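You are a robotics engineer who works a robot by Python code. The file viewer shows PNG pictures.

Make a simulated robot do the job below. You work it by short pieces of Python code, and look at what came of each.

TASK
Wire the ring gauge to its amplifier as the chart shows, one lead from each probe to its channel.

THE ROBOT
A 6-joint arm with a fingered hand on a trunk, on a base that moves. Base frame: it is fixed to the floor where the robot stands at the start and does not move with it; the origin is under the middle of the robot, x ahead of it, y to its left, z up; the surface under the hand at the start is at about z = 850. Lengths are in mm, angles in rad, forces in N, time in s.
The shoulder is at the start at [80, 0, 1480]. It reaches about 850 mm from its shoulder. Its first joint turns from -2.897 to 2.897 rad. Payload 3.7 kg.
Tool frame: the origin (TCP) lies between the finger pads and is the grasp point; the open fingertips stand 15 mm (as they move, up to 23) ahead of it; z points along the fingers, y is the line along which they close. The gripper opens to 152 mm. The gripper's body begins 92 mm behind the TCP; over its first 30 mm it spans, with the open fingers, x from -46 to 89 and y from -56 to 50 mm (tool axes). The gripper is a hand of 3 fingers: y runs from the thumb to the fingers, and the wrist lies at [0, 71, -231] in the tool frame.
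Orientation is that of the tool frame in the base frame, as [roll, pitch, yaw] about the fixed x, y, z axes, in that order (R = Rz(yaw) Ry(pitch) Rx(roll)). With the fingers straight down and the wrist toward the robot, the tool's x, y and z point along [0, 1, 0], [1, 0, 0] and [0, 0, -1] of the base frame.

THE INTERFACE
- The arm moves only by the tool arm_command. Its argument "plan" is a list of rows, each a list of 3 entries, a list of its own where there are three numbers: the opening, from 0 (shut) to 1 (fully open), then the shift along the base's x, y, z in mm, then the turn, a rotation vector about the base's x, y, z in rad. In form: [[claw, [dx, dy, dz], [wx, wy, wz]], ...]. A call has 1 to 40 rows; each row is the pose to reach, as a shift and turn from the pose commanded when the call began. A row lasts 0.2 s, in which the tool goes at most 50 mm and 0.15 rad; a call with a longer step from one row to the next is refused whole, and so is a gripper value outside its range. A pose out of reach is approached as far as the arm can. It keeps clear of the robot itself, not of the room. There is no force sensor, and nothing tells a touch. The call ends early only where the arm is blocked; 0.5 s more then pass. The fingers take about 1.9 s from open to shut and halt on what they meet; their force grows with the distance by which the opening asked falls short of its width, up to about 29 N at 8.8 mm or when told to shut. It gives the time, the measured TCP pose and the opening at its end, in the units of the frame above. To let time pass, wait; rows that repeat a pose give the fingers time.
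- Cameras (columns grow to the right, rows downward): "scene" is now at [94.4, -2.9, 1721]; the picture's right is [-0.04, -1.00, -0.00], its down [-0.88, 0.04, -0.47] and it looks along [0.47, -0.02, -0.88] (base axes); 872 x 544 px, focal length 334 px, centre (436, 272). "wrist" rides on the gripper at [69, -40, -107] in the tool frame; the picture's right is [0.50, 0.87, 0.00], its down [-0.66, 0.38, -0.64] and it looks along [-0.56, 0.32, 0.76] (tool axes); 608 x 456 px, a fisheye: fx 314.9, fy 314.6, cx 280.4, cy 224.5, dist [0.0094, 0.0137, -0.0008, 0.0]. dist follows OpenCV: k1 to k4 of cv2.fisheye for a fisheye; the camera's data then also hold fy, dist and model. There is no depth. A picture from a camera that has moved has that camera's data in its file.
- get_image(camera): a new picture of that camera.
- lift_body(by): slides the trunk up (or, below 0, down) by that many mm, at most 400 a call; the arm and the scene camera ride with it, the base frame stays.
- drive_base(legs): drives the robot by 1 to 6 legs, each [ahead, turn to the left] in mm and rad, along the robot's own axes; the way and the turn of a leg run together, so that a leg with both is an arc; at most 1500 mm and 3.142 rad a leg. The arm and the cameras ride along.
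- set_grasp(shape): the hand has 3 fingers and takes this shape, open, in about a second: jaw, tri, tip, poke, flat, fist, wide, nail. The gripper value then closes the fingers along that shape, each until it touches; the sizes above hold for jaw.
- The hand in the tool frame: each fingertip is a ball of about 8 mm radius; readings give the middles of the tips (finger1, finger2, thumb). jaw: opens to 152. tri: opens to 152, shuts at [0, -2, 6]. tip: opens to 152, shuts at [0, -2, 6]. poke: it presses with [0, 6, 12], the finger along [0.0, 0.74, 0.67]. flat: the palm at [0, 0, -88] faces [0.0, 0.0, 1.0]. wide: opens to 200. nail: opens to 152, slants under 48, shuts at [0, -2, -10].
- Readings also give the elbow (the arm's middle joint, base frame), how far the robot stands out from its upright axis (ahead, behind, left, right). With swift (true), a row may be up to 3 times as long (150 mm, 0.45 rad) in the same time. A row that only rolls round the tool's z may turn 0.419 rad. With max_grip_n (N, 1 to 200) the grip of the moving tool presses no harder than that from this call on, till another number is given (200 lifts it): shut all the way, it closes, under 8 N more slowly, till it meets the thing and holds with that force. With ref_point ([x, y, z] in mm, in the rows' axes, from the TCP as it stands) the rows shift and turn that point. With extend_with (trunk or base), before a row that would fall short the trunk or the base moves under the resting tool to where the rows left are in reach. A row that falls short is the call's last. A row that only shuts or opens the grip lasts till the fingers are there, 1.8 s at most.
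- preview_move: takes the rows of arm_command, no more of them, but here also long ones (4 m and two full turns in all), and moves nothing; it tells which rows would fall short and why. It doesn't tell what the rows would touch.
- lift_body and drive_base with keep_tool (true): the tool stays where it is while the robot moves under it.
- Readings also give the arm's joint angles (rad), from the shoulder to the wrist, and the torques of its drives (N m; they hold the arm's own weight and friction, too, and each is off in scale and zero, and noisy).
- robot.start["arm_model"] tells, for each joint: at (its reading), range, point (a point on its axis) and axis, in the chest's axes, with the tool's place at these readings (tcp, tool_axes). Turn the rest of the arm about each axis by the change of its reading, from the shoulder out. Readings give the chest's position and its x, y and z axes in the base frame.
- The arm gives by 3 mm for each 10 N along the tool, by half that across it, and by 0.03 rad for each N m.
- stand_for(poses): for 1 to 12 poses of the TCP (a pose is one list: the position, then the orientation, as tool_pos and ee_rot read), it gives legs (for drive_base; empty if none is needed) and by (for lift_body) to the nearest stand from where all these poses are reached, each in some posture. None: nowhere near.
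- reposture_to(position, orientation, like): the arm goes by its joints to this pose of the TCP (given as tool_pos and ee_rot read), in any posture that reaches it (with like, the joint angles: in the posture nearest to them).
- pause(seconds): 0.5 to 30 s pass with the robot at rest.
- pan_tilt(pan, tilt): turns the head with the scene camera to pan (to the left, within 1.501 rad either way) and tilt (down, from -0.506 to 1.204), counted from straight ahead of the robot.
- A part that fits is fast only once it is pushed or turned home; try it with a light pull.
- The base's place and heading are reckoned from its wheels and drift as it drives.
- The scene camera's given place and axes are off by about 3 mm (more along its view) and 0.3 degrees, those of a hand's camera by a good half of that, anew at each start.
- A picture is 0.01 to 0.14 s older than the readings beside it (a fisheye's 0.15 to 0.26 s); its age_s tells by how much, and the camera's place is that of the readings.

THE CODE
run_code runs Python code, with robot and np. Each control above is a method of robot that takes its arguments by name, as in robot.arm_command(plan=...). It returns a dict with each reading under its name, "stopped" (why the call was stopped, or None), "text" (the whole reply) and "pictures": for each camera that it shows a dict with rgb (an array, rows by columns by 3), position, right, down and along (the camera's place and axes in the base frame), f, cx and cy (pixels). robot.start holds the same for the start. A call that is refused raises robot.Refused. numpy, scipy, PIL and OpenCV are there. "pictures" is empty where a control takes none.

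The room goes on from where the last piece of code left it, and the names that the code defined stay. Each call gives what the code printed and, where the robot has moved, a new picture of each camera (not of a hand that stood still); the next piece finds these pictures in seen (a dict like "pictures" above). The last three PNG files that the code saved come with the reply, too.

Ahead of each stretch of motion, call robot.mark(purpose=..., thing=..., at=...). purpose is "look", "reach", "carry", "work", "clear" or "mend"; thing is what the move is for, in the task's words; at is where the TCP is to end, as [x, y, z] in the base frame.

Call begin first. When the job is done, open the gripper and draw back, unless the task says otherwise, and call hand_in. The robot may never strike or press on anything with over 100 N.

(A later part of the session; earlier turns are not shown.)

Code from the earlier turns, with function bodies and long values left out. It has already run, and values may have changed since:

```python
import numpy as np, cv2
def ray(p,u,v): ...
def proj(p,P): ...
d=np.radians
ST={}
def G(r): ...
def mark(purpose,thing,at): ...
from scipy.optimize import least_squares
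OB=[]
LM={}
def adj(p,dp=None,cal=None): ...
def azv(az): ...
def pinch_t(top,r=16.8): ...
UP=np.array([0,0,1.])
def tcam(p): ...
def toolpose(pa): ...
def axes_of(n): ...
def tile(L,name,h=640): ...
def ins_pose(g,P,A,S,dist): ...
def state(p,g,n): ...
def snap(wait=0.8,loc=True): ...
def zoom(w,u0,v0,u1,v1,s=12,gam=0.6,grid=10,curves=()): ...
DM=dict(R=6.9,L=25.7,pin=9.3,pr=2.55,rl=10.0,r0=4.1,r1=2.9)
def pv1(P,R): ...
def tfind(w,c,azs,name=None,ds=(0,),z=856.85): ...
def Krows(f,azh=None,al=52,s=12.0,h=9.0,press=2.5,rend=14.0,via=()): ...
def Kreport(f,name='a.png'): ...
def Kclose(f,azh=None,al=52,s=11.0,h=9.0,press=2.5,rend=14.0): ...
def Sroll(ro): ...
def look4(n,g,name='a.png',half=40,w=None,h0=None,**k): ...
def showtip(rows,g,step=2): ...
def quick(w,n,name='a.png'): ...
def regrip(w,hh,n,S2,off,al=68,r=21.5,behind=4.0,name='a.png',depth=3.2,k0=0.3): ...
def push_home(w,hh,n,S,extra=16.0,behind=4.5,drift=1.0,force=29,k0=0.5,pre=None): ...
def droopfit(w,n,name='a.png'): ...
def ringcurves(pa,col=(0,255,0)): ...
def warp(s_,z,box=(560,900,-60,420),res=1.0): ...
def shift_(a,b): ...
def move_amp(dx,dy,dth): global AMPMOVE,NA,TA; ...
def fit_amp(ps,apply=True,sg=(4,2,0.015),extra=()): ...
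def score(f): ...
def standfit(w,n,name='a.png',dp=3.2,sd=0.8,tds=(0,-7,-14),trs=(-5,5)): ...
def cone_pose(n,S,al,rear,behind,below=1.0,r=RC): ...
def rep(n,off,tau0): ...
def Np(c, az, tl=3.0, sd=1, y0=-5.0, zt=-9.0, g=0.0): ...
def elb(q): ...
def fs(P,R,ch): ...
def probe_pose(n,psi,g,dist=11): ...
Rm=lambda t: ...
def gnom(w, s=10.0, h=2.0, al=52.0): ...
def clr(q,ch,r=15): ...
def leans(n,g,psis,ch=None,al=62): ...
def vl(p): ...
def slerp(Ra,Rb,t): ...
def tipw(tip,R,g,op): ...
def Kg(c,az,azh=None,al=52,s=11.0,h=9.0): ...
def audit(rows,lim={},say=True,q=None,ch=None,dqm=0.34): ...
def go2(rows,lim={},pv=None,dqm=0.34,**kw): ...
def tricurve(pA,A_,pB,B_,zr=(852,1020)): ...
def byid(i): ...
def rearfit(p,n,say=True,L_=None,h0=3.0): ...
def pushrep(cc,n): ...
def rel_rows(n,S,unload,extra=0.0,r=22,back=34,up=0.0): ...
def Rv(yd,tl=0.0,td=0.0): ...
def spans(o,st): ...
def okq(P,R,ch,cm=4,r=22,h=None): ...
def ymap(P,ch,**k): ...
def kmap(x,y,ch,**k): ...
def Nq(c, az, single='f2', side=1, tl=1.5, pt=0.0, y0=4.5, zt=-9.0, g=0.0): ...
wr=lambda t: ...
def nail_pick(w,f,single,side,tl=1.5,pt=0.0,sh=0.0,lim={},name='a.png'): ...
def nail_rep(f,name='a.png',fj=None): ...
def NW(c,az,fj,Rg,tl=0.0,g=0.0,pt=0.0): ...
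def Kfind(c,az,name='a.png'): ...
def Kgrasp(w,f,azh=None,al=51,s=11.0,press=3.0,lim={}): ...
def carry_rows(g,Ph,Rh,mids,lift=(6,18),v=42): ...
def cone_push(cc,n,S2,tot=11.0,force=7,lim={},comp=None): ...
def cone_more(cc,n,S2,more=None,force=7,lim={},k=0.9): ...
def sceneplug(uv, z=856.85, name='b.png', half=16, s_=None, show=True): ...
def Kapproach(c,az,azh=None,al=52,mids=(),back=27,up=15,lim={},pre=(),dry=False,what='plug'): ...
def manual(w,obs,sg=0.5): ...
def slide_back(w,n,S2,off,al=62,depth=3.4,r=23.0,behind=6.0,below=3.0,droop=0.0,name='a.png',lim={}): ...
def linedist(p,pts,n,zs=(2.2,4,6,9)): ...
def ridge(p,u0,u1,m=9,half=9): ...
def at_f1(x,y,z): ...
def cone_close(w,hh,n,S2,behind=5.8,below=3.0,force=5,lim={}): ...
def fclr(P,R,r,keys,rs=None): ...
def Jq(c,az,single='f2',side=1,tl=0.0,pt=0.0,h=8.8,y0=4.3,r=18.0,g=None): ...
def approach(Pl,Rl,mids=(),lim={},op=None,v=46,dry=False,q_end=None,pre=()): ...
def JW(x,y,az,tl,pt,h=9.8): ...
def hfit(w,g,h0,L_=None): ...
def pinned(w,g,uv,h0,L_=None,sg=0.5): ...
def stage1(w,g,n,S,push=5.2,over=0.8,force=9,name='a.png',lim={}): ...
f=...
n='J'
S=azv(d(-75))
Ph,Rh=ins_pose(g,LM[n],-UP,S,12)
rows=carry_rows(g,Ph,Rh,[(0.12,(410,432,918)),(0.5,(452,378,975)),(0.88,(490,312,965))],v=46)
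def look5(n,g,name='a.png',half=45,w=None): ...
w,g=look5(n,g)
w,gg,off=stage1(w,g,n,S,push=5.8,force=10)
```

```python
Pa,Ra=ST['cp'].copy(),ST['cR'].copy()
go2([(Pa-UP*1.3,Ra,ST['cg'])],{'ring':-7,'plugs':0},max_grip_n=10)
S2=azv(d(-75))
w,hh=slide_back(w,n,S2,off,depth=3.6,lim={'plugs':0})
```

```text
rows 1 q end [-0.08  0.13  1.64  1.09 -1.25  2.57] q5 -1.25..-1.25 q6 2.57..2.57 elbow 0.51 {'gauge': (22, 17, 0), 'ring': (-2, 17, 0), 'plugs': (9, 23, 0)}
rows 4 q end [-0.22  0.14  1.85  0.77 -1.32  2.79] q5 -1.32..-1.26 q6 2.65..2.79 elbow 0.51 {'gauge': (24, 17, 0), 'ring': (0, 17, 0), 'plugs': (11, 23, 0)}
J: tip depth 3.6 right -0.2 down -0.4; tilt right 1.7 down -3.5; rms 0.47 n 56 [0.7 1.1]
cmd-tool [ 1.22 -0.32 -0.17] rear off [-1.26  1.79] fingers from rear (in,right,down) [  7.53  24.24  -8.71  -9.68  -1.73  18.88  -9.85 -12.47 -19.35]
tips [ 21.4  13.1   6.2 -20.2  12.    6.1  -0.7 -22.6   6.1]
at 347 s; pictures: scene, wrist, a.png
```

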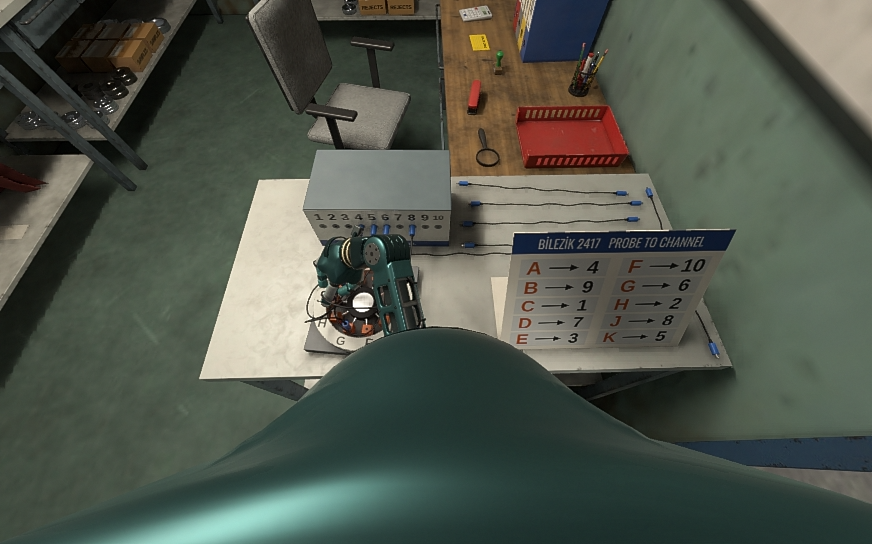

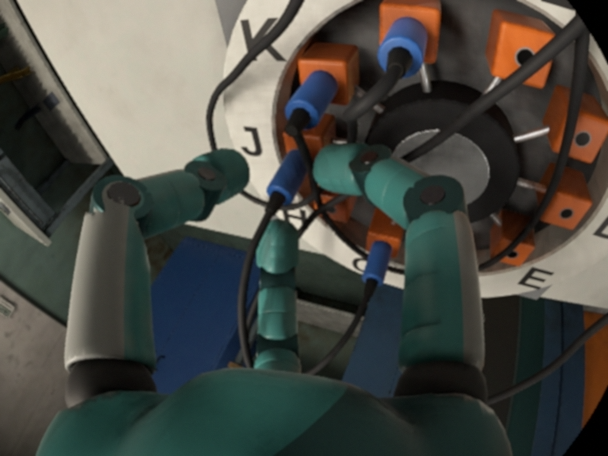

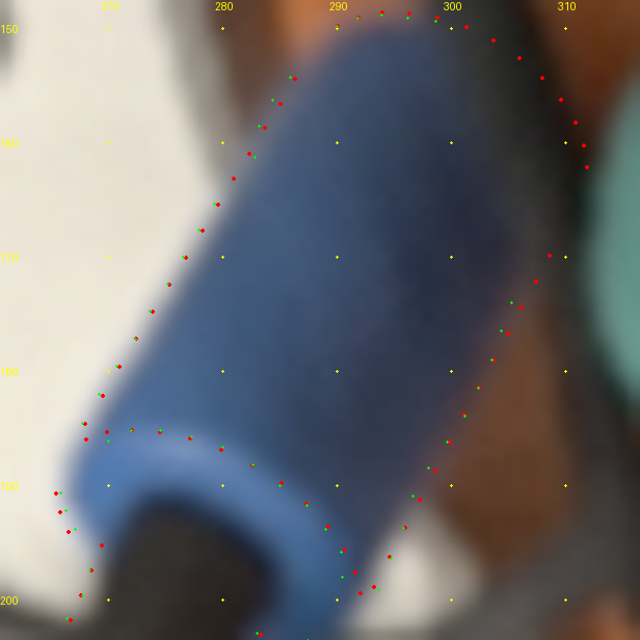

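```python
import inspect
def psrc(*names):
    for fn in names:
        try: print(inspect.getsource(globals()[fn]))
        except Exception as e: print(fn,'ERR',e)
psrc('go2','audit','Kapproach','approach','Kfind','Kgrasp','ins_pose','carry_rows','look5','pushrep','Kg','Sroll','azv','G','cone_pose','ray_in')
```

```text
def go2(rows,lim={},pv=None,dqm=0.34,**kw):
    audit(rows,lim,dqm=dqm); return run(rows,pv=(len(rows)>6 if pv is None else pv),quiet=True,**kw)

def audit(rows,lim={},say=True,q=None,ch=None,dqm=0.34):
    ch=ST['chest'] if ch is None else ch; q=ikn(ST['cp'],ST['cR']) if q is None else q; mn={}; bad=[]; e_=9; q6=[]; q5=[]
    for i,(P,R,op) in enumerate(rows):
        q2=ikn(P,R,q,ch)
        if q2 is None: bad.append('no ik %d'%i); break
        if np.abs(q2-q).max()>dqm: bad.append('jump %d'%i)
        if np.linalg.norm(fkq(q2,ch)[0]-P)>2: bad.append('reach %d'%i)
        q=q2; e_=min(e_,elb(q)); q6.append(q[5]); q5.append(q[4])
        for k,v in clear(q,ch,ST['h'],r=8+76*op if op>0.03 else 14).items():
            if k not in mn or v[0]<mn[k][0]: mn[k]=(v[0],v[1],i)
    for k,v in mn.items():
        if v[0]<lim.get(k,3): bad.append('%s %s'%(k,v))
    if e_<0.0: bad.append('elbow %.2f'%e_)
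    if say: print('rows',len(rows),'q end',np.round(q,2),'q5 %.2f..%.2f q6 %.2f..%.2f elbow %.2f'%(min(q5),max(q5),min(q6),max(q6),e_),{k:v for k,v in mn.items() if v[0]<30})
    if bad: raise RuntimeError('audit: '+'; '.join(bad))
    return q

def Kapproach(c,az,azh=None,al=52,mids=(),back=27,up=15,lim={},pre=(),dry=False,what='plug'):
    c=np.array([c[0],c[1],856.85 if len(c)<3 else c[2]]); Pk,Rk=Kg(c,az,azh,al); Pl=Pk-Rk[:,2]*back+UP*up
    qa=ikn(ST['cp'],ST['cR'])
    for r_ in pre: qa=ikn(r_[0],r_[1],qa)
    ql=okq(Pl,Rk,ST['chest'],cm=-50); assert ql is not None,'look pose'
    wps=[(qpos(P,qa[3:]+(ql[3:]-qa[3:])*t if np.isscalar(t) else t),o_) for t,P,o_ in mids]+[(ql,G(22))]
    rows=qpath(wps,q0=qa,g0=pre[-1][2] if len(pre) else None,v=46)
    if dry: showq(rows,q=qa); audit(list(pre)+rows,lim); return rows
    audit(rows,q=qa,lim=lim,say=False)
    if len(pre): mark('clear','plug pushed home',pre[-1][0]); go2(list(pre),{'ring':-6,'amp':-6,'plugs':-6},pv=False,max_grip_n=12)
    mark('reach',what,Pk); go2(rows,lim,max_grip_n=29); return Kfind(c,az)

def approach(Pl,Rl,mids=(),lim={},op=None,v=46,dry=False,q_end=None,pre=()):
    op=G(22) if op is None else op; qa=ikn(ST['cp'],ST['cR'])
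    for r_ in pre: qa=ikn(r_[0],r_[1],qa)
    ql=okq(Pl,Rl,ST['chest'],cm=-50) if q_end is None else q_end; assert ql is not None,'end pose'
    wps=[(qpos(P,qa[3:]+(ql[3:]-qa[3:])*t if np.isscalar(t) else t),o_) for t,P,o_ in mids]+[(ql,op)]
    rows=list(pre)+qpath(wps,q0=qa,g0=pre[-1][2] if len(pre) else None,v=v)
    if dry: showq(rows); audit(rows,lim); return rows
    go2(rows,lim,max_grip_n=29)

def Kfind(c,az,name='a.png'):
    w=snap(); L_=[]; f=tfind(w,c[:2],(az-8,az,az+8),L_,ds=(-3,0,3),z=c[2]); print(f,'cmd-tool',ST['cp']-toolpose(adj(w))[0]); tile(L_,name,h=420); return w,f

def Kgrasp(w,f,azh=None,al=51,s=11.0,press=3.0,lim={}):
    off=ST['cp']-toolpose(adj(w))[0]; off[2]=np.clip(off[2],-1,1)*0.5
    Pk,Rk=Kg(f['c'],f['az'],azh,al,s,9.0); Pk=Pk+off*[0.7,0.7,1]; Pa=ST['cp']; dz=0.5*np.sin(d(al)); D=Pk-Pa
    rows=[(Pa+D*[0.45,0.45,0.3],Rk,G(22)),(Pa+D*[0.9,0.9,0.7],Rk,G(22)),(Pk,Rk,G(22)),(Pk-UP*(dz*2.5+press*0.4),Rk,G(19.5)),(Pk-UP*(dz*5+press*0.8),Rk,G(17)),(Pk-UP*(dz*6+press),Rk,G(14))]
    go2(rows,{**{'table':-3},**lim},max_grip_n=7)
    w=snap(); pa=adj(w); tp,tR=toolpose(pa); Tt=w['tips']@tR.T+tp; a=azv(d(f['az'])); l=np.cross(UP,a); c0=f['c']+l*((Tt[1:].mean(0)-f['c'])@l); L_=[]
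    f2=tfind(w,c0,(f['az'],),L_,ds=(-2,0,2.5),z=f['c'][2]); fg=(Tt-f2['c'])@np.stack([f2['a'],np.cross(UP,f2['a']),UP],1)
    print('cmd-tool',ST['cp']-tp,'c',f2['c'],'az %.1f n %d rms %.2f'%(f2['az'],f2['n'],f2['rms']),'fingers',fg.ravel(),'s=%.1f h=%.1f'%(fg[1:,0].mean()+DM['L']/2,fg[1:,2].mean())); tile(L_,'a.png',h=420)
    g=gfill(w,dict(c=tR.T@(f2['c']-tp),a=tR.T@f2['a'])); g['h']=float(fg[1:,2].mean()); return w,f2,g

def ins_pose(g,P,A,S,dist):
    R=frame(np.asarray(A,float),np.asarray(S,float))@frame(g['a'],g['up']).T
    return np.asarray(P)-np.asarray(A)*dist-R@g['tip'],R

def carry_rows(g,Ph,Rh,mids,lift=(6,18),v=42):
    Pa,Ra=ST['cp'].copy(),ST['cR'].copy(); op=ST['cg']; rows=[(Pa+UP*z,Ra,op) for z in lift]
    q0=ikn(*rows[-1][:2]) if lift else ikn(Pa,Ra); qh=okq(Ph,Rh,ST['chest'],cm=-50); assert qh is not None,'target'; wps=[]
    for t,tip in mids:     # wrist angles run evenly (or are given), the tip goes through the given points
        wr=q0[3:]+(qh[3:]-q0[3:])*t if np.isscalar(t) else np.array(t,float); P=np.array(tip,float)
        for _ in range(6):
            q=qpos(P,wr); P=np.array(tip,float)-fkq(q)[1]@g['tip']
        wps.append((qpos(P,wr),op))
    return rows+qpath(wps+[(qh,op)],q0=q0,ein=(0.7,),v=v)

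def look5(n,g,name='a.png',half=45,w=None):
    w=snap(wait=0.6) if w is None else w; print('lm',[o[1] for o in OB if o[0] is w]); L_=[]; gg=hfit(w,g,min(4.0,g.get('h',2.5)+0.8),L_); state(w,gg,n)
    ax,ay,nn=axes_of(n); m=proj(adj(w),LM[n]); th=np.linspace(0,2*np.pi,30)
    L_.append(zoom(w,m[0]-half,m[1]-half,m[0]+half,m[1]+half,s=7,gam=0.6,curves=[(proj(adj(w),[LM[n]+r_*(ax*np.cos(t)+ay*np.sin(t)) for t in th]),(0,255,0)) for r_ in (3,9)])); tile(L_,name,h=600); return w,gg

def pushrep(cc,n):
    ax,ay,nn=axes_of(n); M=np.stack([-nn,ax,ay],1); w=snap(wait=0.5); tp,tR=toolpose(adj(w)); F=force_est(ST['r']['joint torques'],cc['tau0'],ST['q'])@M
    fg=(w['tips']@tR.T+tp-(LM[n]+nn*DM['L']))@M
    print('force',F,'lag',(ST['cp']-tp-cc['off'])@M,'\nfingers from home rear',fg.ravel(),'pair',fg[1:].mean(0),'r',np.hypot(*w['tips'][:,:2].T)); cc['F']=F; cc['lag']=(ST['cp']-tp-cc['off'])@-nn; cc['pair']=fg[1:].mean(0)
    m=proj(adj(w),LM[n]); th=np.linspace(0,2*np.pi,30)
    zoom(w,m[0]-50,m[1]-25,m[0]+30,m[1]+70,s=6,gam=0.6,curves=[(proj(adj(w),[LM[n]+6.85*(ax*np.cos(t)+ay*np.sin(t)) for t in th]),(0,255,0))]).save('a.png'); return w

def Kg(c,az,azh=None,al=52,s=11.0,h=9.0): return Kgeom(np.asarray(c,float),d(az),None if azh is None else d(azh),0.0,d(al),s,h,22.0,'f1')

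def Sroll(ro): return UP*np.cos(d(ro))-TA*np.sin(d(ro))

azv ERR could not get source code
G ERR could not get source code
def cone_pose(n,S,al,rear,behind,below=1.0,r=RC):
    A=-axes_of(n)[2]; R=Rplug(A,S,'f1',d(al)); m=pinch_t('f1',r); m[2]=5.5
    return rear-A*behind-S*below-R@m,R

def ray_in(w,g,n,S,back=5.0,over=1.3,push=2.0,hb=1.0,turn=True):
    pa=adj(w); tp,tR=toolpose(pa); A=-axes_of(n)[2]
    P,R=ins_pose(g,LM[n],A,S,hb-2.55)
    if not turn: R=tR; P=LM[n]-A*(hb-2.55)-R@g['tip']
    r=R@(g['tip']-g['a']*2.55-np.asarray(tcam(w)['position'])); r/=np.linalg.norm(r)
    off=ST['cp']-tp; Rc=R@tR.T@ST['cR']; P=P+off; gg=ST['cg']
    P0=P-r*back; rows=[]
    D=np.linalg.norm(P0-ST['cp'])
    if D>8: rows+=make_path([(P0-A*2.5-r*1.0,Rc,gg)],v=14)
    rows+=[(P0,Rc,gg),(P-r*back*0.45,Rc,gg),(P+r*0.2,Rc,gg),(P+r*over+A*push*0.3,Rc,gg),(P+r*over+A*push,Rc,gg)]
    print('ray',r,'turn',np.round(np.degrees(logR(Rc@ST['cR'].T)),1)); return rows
at 347 s; pictures: none, as the robot has not moved
```

```python
print(n,S2,hh['depth'],ST['q'])
mark('work','plug home in probe J',ST['cp']-UP*10)
cc=cone_close(w,hh,n,S2); print(cc['ok'],cc['e'])
if cc['ok']: w=cone_push(cc,n,S2,tot=14)
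```

```text
J [ 0.26 -0.97  0.  ] 3.636905186936019 [-0.22  0.14  1.85  0.78 -1.31  2.79]
shift [ 1.86 -1.04  3.41]
rows 2 q end [-0.22  0.13  1.86  0.77 -1.32  2.79] q5 -1.32..-1.32 q6 2.79..2.79 elbow 0.52 {'ring': (20, 17, 0), 'plugs': (19, 18, 0)}
closed r [ 6.95  9.58 12.1 ] z [4.8 6.2 5.4]
False [ 2.55 -2.89  0.  ]
at 349 s; pictures: scene, wrist
```

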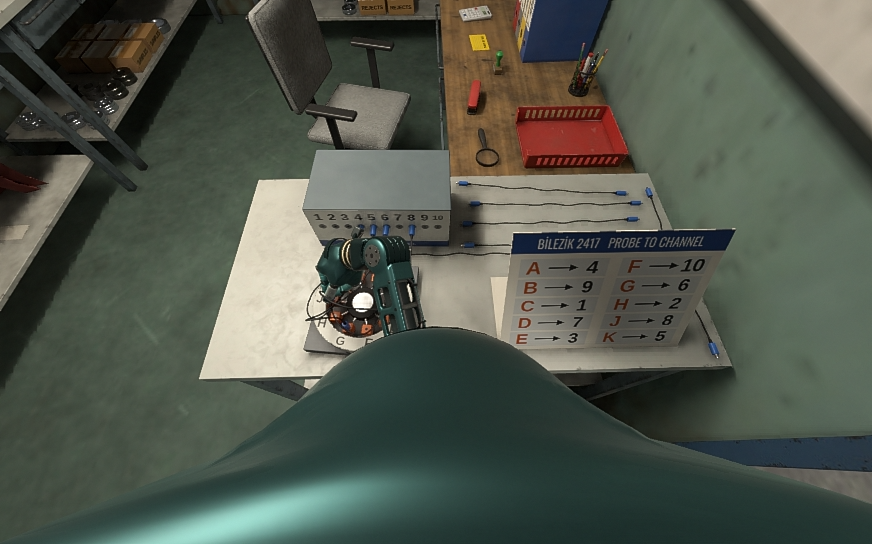

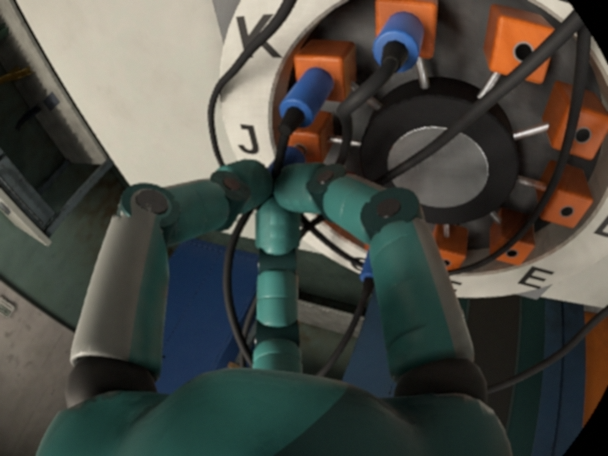

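```python
w1=snap(); tp,tR=toolpose(adj(w1)); Tt=w1['tips']@tR.T+tp
print('tips',Tt, 'rear',cc['rear'],'c',hh['c'],'a',hh['a'],'LM',LM['J'])
th=np.linspace(0,2*np.pi,30)
def circ(c,r,a): 
    u=np.cross(a,[1,0,0.]); u/=np.linalg.norm(u); v=np.cross(a,u); return np.array([c+r*(u*np.cos(t)+v*np.sin(t)) for t in th])
im1=zoom(w,220,90,360,240,s=5,gam=0.55,curves=[(proj(adj(w),circ(cc['rear'],6.85,hh['a'])),(0,255,0))])
im2=zoom(w1,220,90,360,240,s=5,gam=0.55,curves=[(proj(adj(w1),circ(cc['rear'],6.85,hh['a'])),(0,255,0))])
tile([im1,im2],'a.png',h=750)
print((Tt-cc['rear'])@np.stack([hh['a'],S2,np.cross(hh['a'],S2)],1))
```

```text
tips [[493.33 293.72 929.06]
 [482.54 302.42 933.37]
 [500.41 307.82 934.63]] rear [489.98 303.77 928.18] c [490.78 303.38 914.96] a [ 0.06 -0.03 -1.  ] LM [491.79 302.5  896.25]
[[ -0.38  10.57  -0.68]
 [ -5.59  -0.62   7.25]
 [ -5.92  -1.21 -11.43]]
at 349 s; pictures: a.png
```

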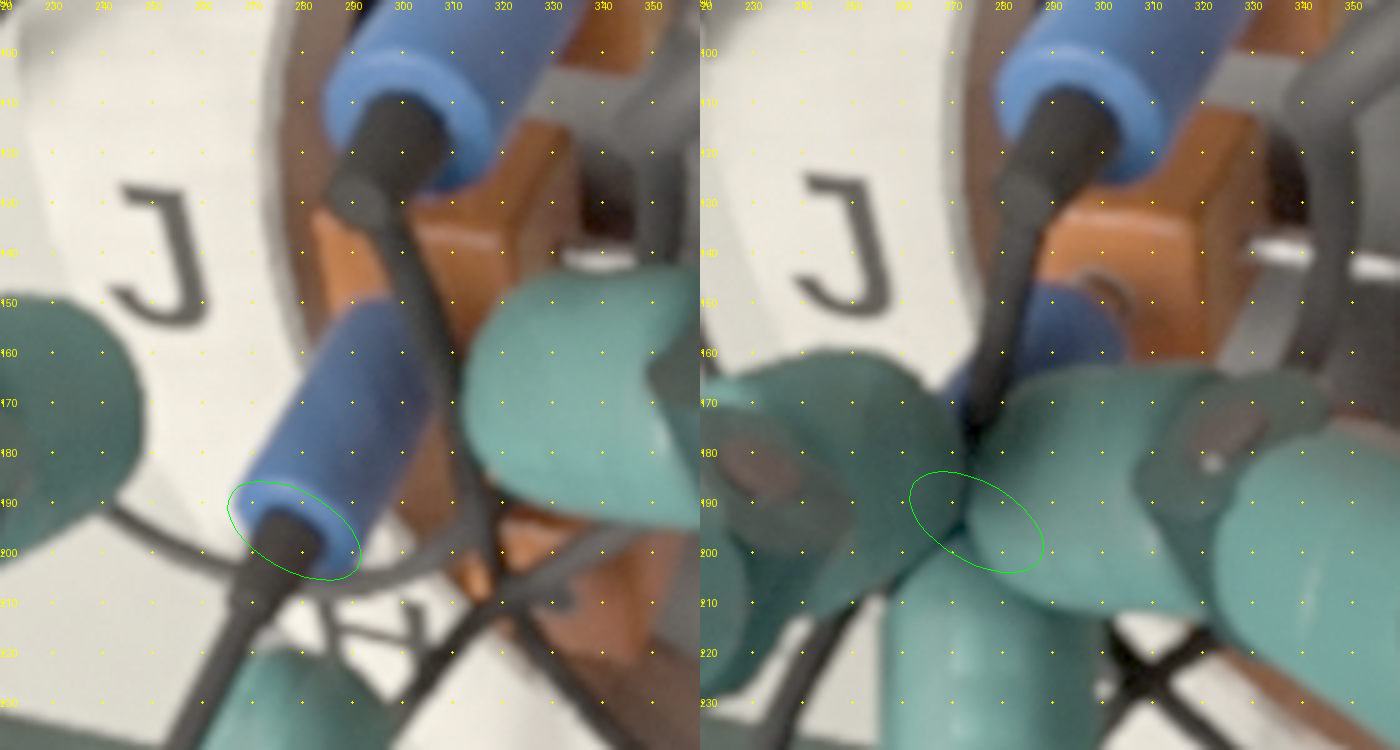

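```python
ax,ay,nn=axes_of('J')
im1=zoom(w,262,125,332,195,s=11,gam=0.5,curves=[(proj(adj(w),circ(LM['J'],r_,UP)),(0,255,0)) for r_ in (3,)])
im2=zoom(w1,255,120,325,190,s=11,gam=0.5,curves=[(proj(adj(w1),circ(LM['J'],r_,UP)),(0,255,0)) for r_ in (3,)])
tile([im1,im2],'a.png',h=770)
zoom(w1,180,130,420,400,s=4,gam=0.55,grid=20).save('b.png')
print(tcam(w1)['position'], adj(w1)['position'])
```

```text
[  70.83  -39.58 -109.94] [ 582.3   230.47 1014.54]
at 349 s; pictures: a.png, b.png
```

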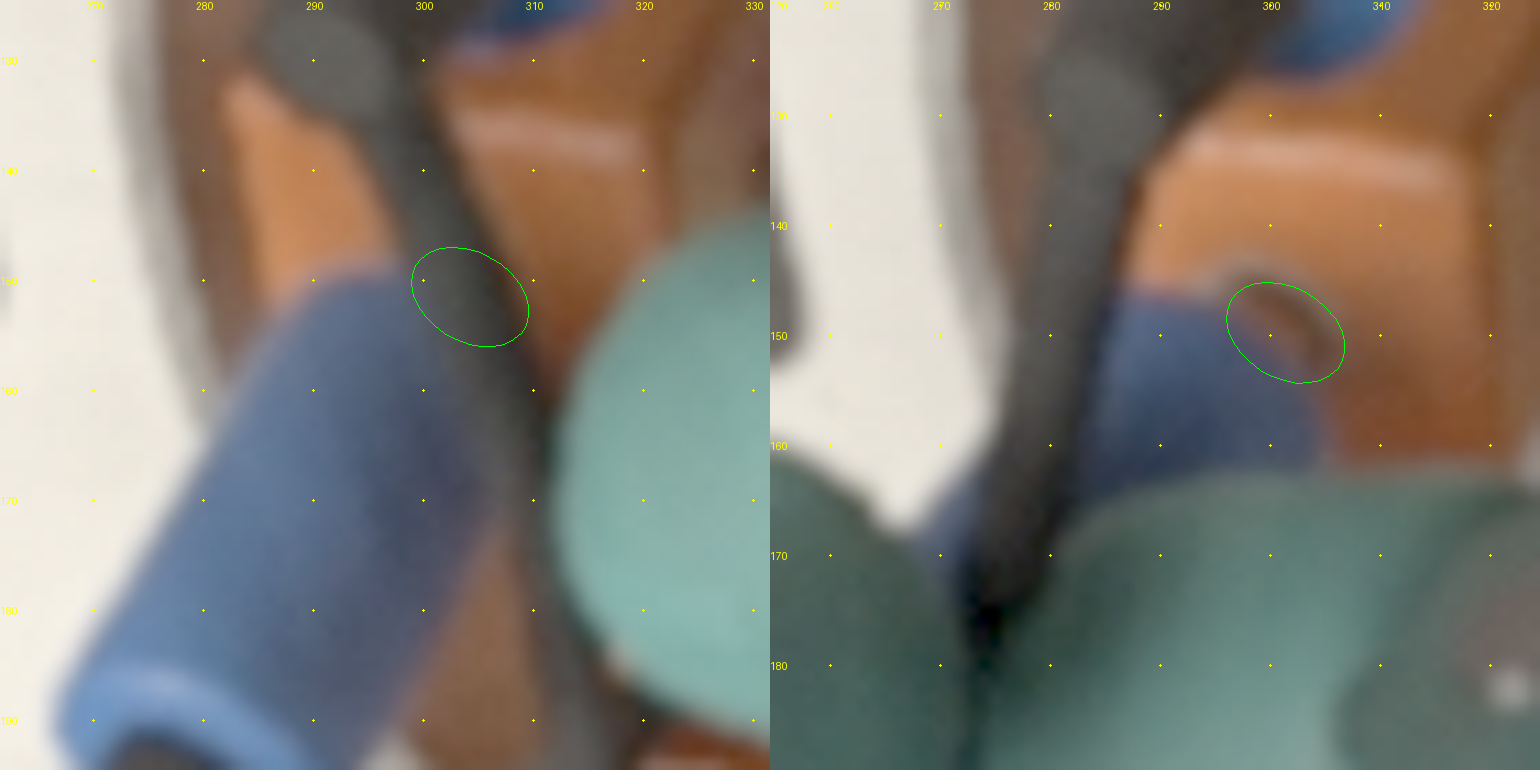

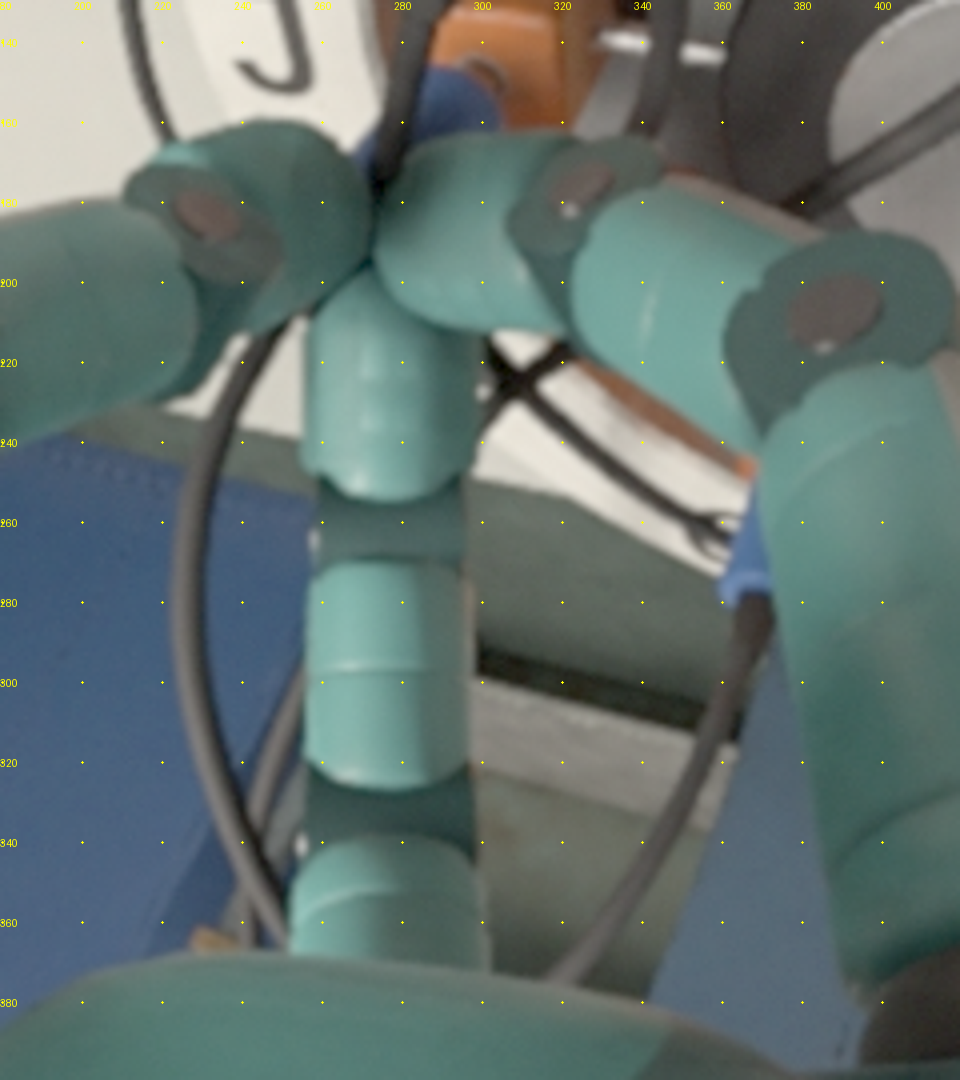

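```python
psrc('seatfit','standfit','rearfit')
pa=adj(w1); C0=np.asarray(pa['position'])
arc=np.array([(286.3,145.9),(290.9,146.1),(295.4,147.5),(300,150.4),(303.1,154),(305,157.7),(305.4,161.3)]); le=np.array([(273.6,161.8),(270.9,164.7),(268.1,167.7)])
def res(x,ws=0.7):
    a=np.array([x[0],x[1],-1.]); a/=np.linalg.norm(a); ball=LM['J']-UP*(x[2]-2.55)+np.array([x[3],x[4],0]); fr=ball-a*(DM['pin']-2.55)
    u=np.cross(a,[1,0,0.]); u/=np.linalg.norm(u); v=np.cross(a,u); tt=np.linspace(0,2*np.pi,400)
    cu=proj(pa,fr+6.7*(np.outer(np.cos(tt),u)+np.outer(np.sin(tt),v)))
    r1=[np.min(np.linalg.norm(cu-p,axis=1))*np.sign(np.linalg.norm(p-cu.mean(0))-np.linalg.norm(cu[np.argmin(np.linalg.norm(cu-p,axis=1))]-cu.mean(0))) for p in arc]
    r2=[]
    for p in le:
        r=ray(pa,*p); nn_=np.cross(r,a); nn_/=np.linalg.norm(nn_); r2.append((abs((fr-C0)@nn_)-6.85)/0.42)
    return np.r_[np.array(r1)/0.4,np.array(r2)/0.4,x[3]/ws,x[4]/ws,(x[2]-3.6)/1.0]
for x0 in ([0.06,-0.03,3.6,0,0],[0.1,-0.25,3.6,0,0],[0.2,-0.1,3.6,0,0]):
    s_=least_squares(res,x0,diff_step=1e-2); x=s_.x; a=np.array([x[0],x[1],-1.]); a/=np.linalg.norm(a); rear=LM['J']-UP*(x[2]-2.55)+np.array([x[3],x[4],0])-a*(DM['pin']-2.55+DM['L'])
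    print(np.round(x,3),'cost %.1f'%s_.cost,'tilt %.1f'%np.degrees(np.arccos(-a[2])),'rear',rear,'fingers',((Tt-rear)@np.stack([a,S2,np.cross(a,S2)],1)).ravel())
```

```text
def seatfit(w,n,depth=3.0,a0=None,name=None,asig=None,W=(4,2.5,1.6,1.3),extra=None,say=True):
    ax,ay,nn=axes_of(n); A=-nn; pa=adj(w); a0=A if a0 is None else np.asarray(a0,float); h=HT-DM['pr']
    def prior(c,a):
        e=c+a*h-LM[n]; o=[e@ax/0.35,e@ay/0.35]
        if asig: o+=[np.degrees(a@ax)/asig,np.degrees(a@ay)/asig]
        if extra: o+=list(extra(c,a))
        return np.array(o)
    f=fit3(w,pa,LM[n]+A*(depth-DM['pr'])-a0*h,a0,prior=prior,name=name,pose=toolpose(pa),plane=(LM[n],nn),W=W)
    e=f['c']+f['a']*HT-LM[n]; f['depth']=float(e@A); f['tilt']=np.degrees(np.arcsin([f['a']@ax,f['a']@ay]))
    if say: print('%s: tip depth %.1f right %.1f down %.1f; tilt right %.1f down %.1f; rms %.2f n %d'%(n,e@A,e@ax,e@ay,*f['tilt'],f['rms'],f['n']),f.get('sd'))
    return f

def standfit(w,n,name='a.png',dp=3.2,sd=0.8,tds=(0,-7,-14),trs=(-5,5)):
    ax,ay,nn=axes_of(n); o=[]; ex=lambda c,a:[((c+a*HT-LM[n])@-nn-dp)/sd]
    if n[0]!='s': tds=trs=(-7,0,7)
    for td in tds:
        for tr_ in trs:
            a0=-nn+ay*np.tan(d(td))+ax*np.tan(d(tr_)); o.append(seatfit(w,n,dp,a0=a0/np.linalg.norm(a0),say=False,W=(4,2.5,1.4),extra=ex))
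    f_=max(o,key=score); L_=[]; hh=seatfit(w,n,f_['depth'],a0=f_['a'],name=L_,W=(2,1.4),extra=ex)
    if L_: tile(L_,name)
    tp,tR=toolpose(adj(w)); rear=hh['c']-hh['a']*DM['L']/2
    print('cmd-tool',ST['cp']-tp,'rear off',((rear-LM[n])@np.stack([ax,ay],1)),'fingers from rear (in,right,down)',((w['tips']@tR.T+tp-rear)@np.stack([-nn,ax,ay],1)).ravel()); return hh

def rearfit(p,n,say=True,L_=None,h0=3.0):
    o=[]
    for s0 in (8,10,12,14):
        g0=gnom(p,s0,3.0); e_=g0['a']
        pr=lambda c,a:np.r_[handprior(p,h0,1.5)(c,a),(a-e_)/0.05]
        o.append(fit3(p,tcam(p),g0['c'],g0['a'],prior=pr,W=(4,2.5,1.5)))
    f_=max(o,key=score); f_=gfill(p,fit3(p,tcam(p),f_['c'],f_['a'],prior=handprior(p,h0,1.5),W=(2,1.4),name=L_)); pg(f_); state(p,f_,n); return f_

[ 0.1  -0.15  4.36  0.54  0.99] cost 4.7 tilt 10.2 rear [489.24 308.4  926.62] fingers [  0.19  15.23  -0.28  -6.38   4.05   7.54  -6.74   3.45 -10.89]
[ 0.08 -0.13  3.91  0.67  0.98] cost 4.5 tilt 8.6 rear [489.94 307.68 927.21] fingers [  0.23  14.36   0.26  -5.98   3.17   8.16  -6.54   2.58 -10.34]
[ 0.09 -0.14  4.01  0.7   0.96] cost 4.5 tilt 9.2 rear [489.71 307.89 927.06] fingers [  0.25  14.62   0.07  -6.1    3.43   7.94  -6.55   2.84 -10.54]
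at 349 s; pictures: none, as the robot has not moved
```

```python
Pa,Ra=ST['cp'].copy(),ST['cR'].copy()
mark('mend','plug leaning in probe J',Pa-S2*4.5+UP*10)
go2([(Pa-S2*0.5+UP*1.0,Ra,G(15)),(Pa-S2*2.5+UP*4.5,Ra,G(19.5)),(Pa-S2*4.5+UP*10,Ra,G(20.5))],lim={'ring':-3,'plugs':-3},max_grip_n=12)
w=snap(); hh=standfit(w,'J','a.png',dp=3.8); print(w['tips'].ravel(),hh['a'])
zoom(w,220,90,360,240,s=6,gam=0.55).save('b.png')
```

```text
rows 3 q end [-0.24  0.14  1.89  0.76 -1.33  2.82] q5 -1.33..-1.32 q6 2.79..2.82 elbow 0.52 {'ring': (22, 17, 0), 'plugs': (19, 18, 0)}
J: tip depth 4.1 right 0.0 down -0.6; tilt right 10.1 down -3.5; rms 0.46 n 45 [0.7 1.2]
cmd-tool [ 1.41 -0.69  0.06] rear off [-6.14  1.56] fingers from rear (in,right,down) [ -2.82  22.2   -3.57 -18.18  -3.12  21.   -18.12 -12.02 -13.28]
[ 20.   12.1   5.5 -18.4   9.7   6.3  -0.4 -20.8   6.2] [ 0.06 -0.18 -0.98]
at 351 s; pictures: scene, wrist, a.png, b.png
```

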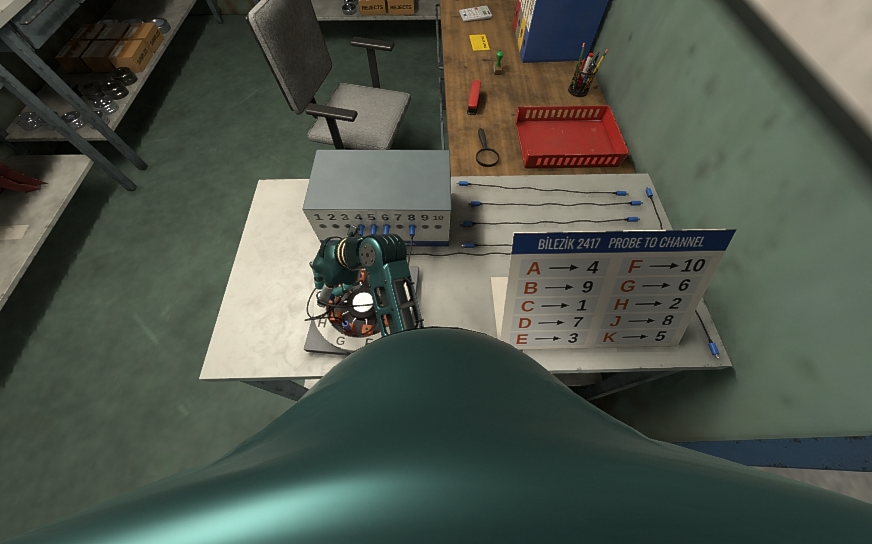

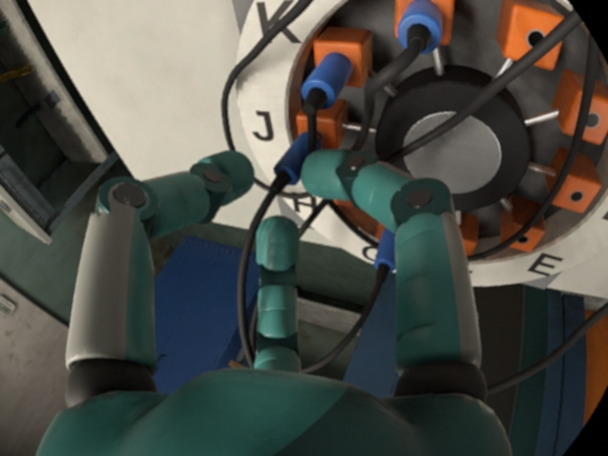

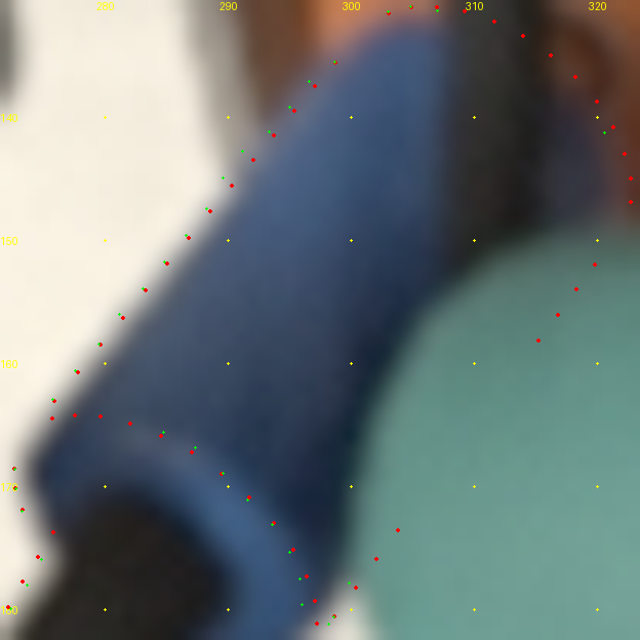

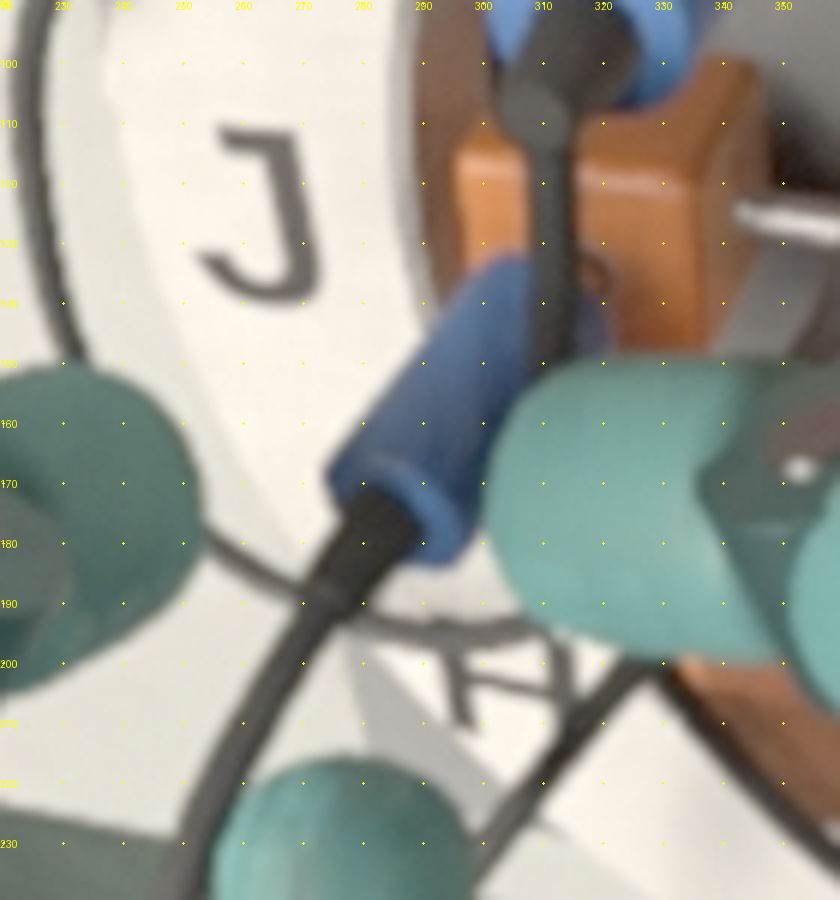

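```python
def cone_close2(w,hh,n,S2,behind=7.0,below=3.8,force=5,lim={},high=6.0):
    ax,ay,nn=axes_of(n); A=-nn; M=np.stack([A,ax,ay],1); rear=hh['c']-hh['a']*DM['L']/2; rear=rear+hh['a']*np.clip(3.2-hh['depth'],-0.4,0.4)
    tp,tR=toolpose(adj(w)); off=ST['cp']-tp; m=pinch_t('f1',12.1); m[2]=5.2
    u=S2-hh['a']*(S2@hh['a']); u/=np.linalg.norm(u); P=rear-hh['a']*behind-u*below-tR@m; print('shift',(P-tp)@M)
    Pc=P+off; Ra=ST['cR'].copy(); tau0=ST['r']['joint torques']
    go2([(Pc-hh['a']*high,Ra,G(16.5)),(Pc-hh['a']*high*0.3,Ra,G(15)),(Pc,Ra,G(15)),(Pc,Ra,G(8))],lim={**{'ring':-3,'plugs':-3},**lim},max_grip_n=force)
    t=np.array(ST['r']['fingertips']); r=np.hypot(t[:,0],t[:,1]); print('closed r',r,'z',t[:,2])
    e=LM[n]-(P+tR@m); e-=A*(e@A); e=e-S2*1.5
    ok=r[0]>7.5 and 9.5<r[1:].mean()<13.8
    return dict(e=e,off=off,tau0=tau0,ok=ok,P=Pc,R=Ra,rear=rear)
mark('work','plug home in probe J',ST['cp']-UP*20)
cc=cone_close2(w,hh,n,S2); print(cc['ok'],cc['e'])
w1=snap(); zoom(w1,220,100,360,240,s=6,gam=0.55).save('a.png')
```

```text
shift [10.24 -1.99 -1.31]
rows 4 q end [-0.25  0.13  1.85  0.76 -1.3   2.8 ] q5 -1.31..-1.30 q6 2.80..2.82 elbow 0.52 {'ring': (20, 17, 2), 'plugs': (17, 18, 1)}
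closed r [15.47 11.22 13.41] z [5.  3.7 3.9]
True [ 2.58 -9.59  0.  ]
at 353 s; pictures: scene, wrist, a.png
```

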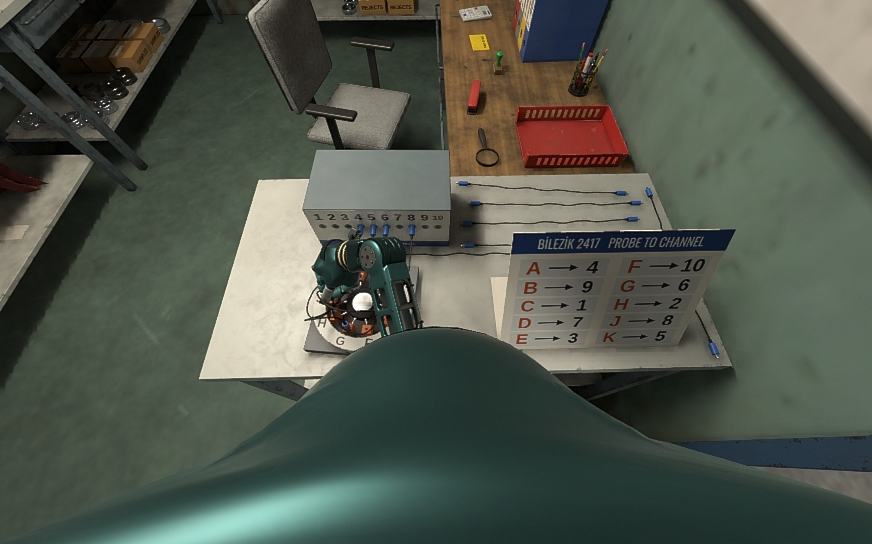

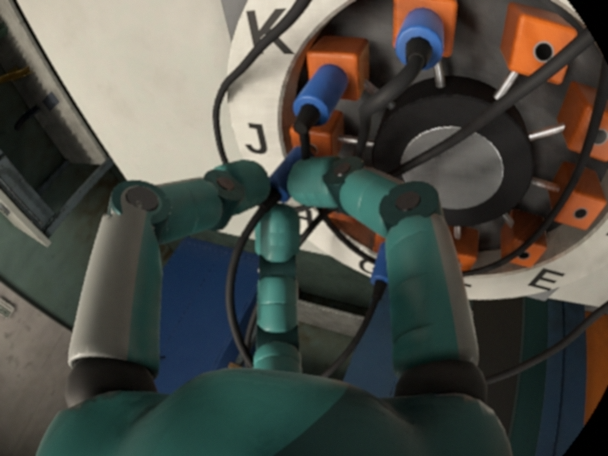

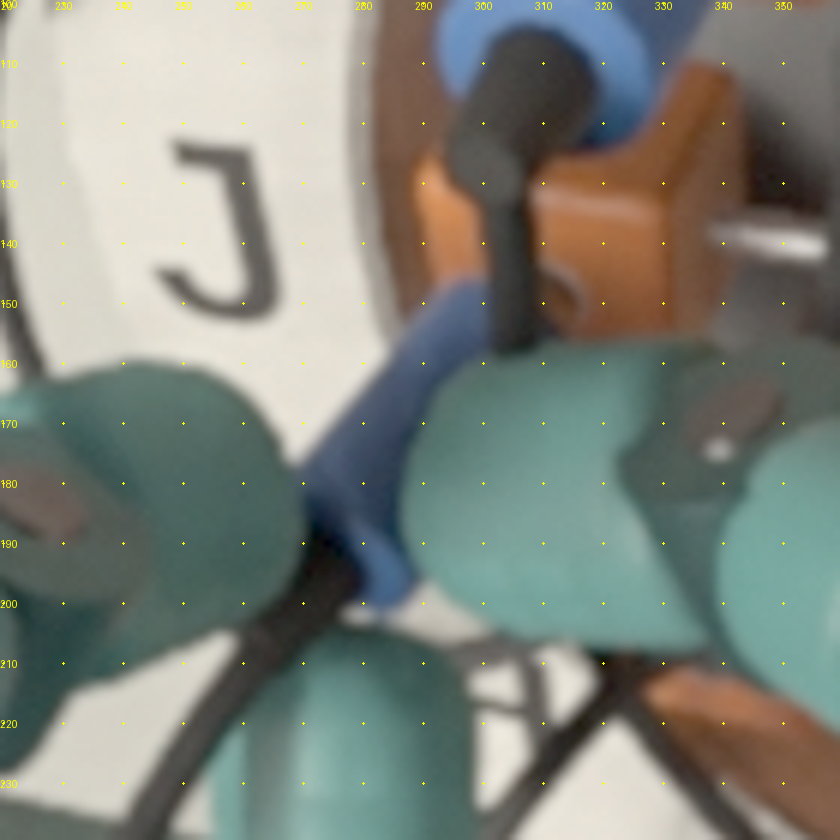

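```python
h2=standfit(w1,'J','a.png',dp=4.0); tp,tR=toolpose(adj(w1)); Tt=w1['tips']@tR.T+tp
rear=h2['c']-h2['a']*DM['L']/2; a=h2['a']; u=S2-a*(S2@a); u/=np.linalg.norm(u)
print(rear,a,((Tt-rear)@np.stack([a,u,np.cross(a,u)],1)))
```

```text
J: tip depth 3.8 right 0.2 down -0.0; tilt right 7.5 down 1.1; rms 0.30 n 26 [0.8 1.6]
cmd-tool [1.87 1.26 0.8 ] rear off [-4.41 -0.72] fingers from rear (in,right,down) [ 4.65 13.56 -1.64 -6.21 -0.93 13.28 -6.5  -7.41 -7.37]
[492.5  306.91 927.42] [-0.02 -0.13 -0.99] [[ 6.34 12.85  1.68]
 [-6.02 -3.64 12.9 ]
 [-7.55 -4.38 -8.68]]
at 353 s; pictures: a.png
```

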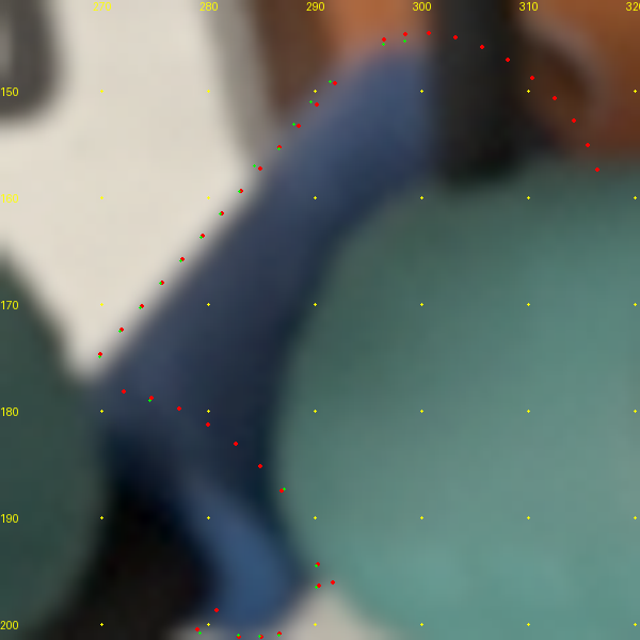

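```python
def cone_push2(cc,n,S2,tot=13.0,force=7,lim={},k=1.0):
    ax,ay,nn=axes_of(n); A=-nn; e=cc['e']*k; e2=e*(1+1.0/max(np.linalg.norm(e),2.0)); Pc,Ra=cc['P'],cc['R']
    comp=np.zeros(3) if n[0]=='s' else -azv(np.arctan2(*(LM[n]-ST['chest']-[80,0,0])[1::-1]))*0.14
    rows=[(Pc+ee+A*x+comp*min(x,10),Ra,G(8)) for ee,x in ((e2*0.45,1.0),(e2*0.9,3.0),(e2,6.0),(e2,(6+tot)/2),(e*0.5+e2*0.5,tot))]
    go2(rows,lim={**{'ring':-6,'amp':-6},**lim},max_grip_n=force); return pushrep(cc,n)
w=cone_push2(cc,n,S2,tot=14,k=0.88,lim={'plugs':-3})
```

```text
rows 5 q end [-0.22  0.12  1.81  0.79 -1.28  2.74] q5 -1.31..-1.28 q6 2.74..2.79 elbow 0.51 {'ring': (7, 17, 4), 'plugs': (16, 18, 3)}
force [10.9   2.9   1.63] lag [ 8.12 -0.76  0.79] 
fingers from home rear [  0.06  14.54  -3.33  -6.89   2.65  10.52  -6.95  -3.34 -10.54] pair [-6.92 -0.35 -0.01] r [10.52 11.77 13.41]
at 354 s; pictures: scene, wrist, a.png
```

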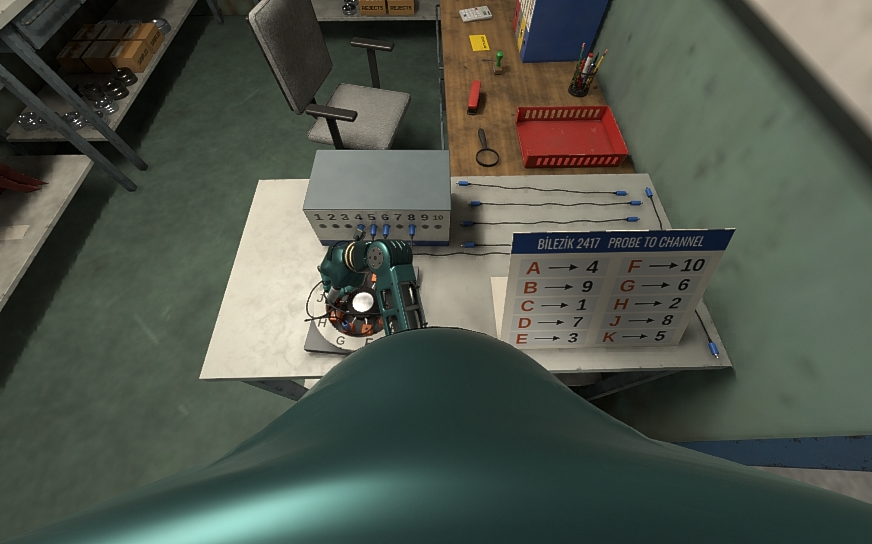

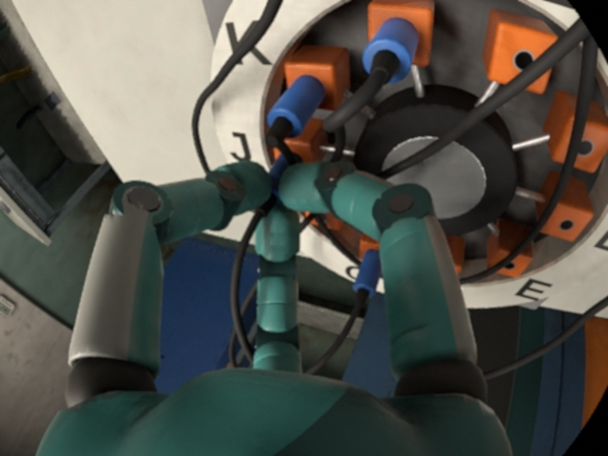

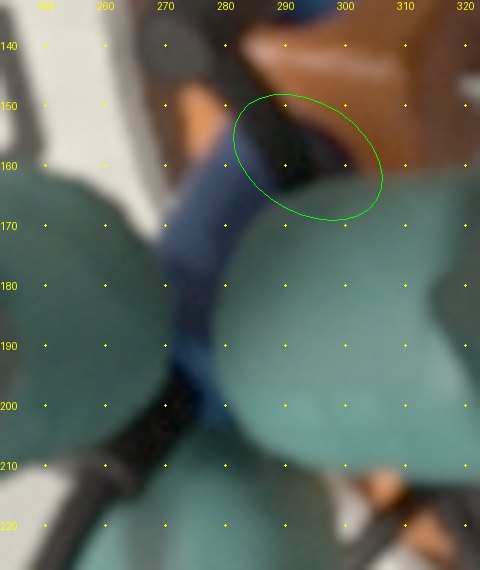

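```python
w=cone_more(cc,n,S2,more=4.6,k=0.6,lim={'plugs':-3})
```

```text
more 4.6 side [-0.49  0.19]
rows 2 q end [-0.22  0.12  1.8   0.79 -1.27  2.73] q5 -1.28..-1.27 q6 2.73..2.74 elbow 0.51 {'gauge': (26, 17, 1), 'ring': (2, 17, 1), 'plugs': (16, 18, 0)}
force [18.84  1.5   0.77] lag [10.19 -0.91  0.71] 
fingers from home rear [  2.62  14.16  -3.12  -4.76   2.82  10.22  -4.52  -3.7  -10.26] pair [-4.64 -0.44 -0.02] r [10.52 11.24 13.41]
at 354 s; pictures: scene, wrist, a.png
```

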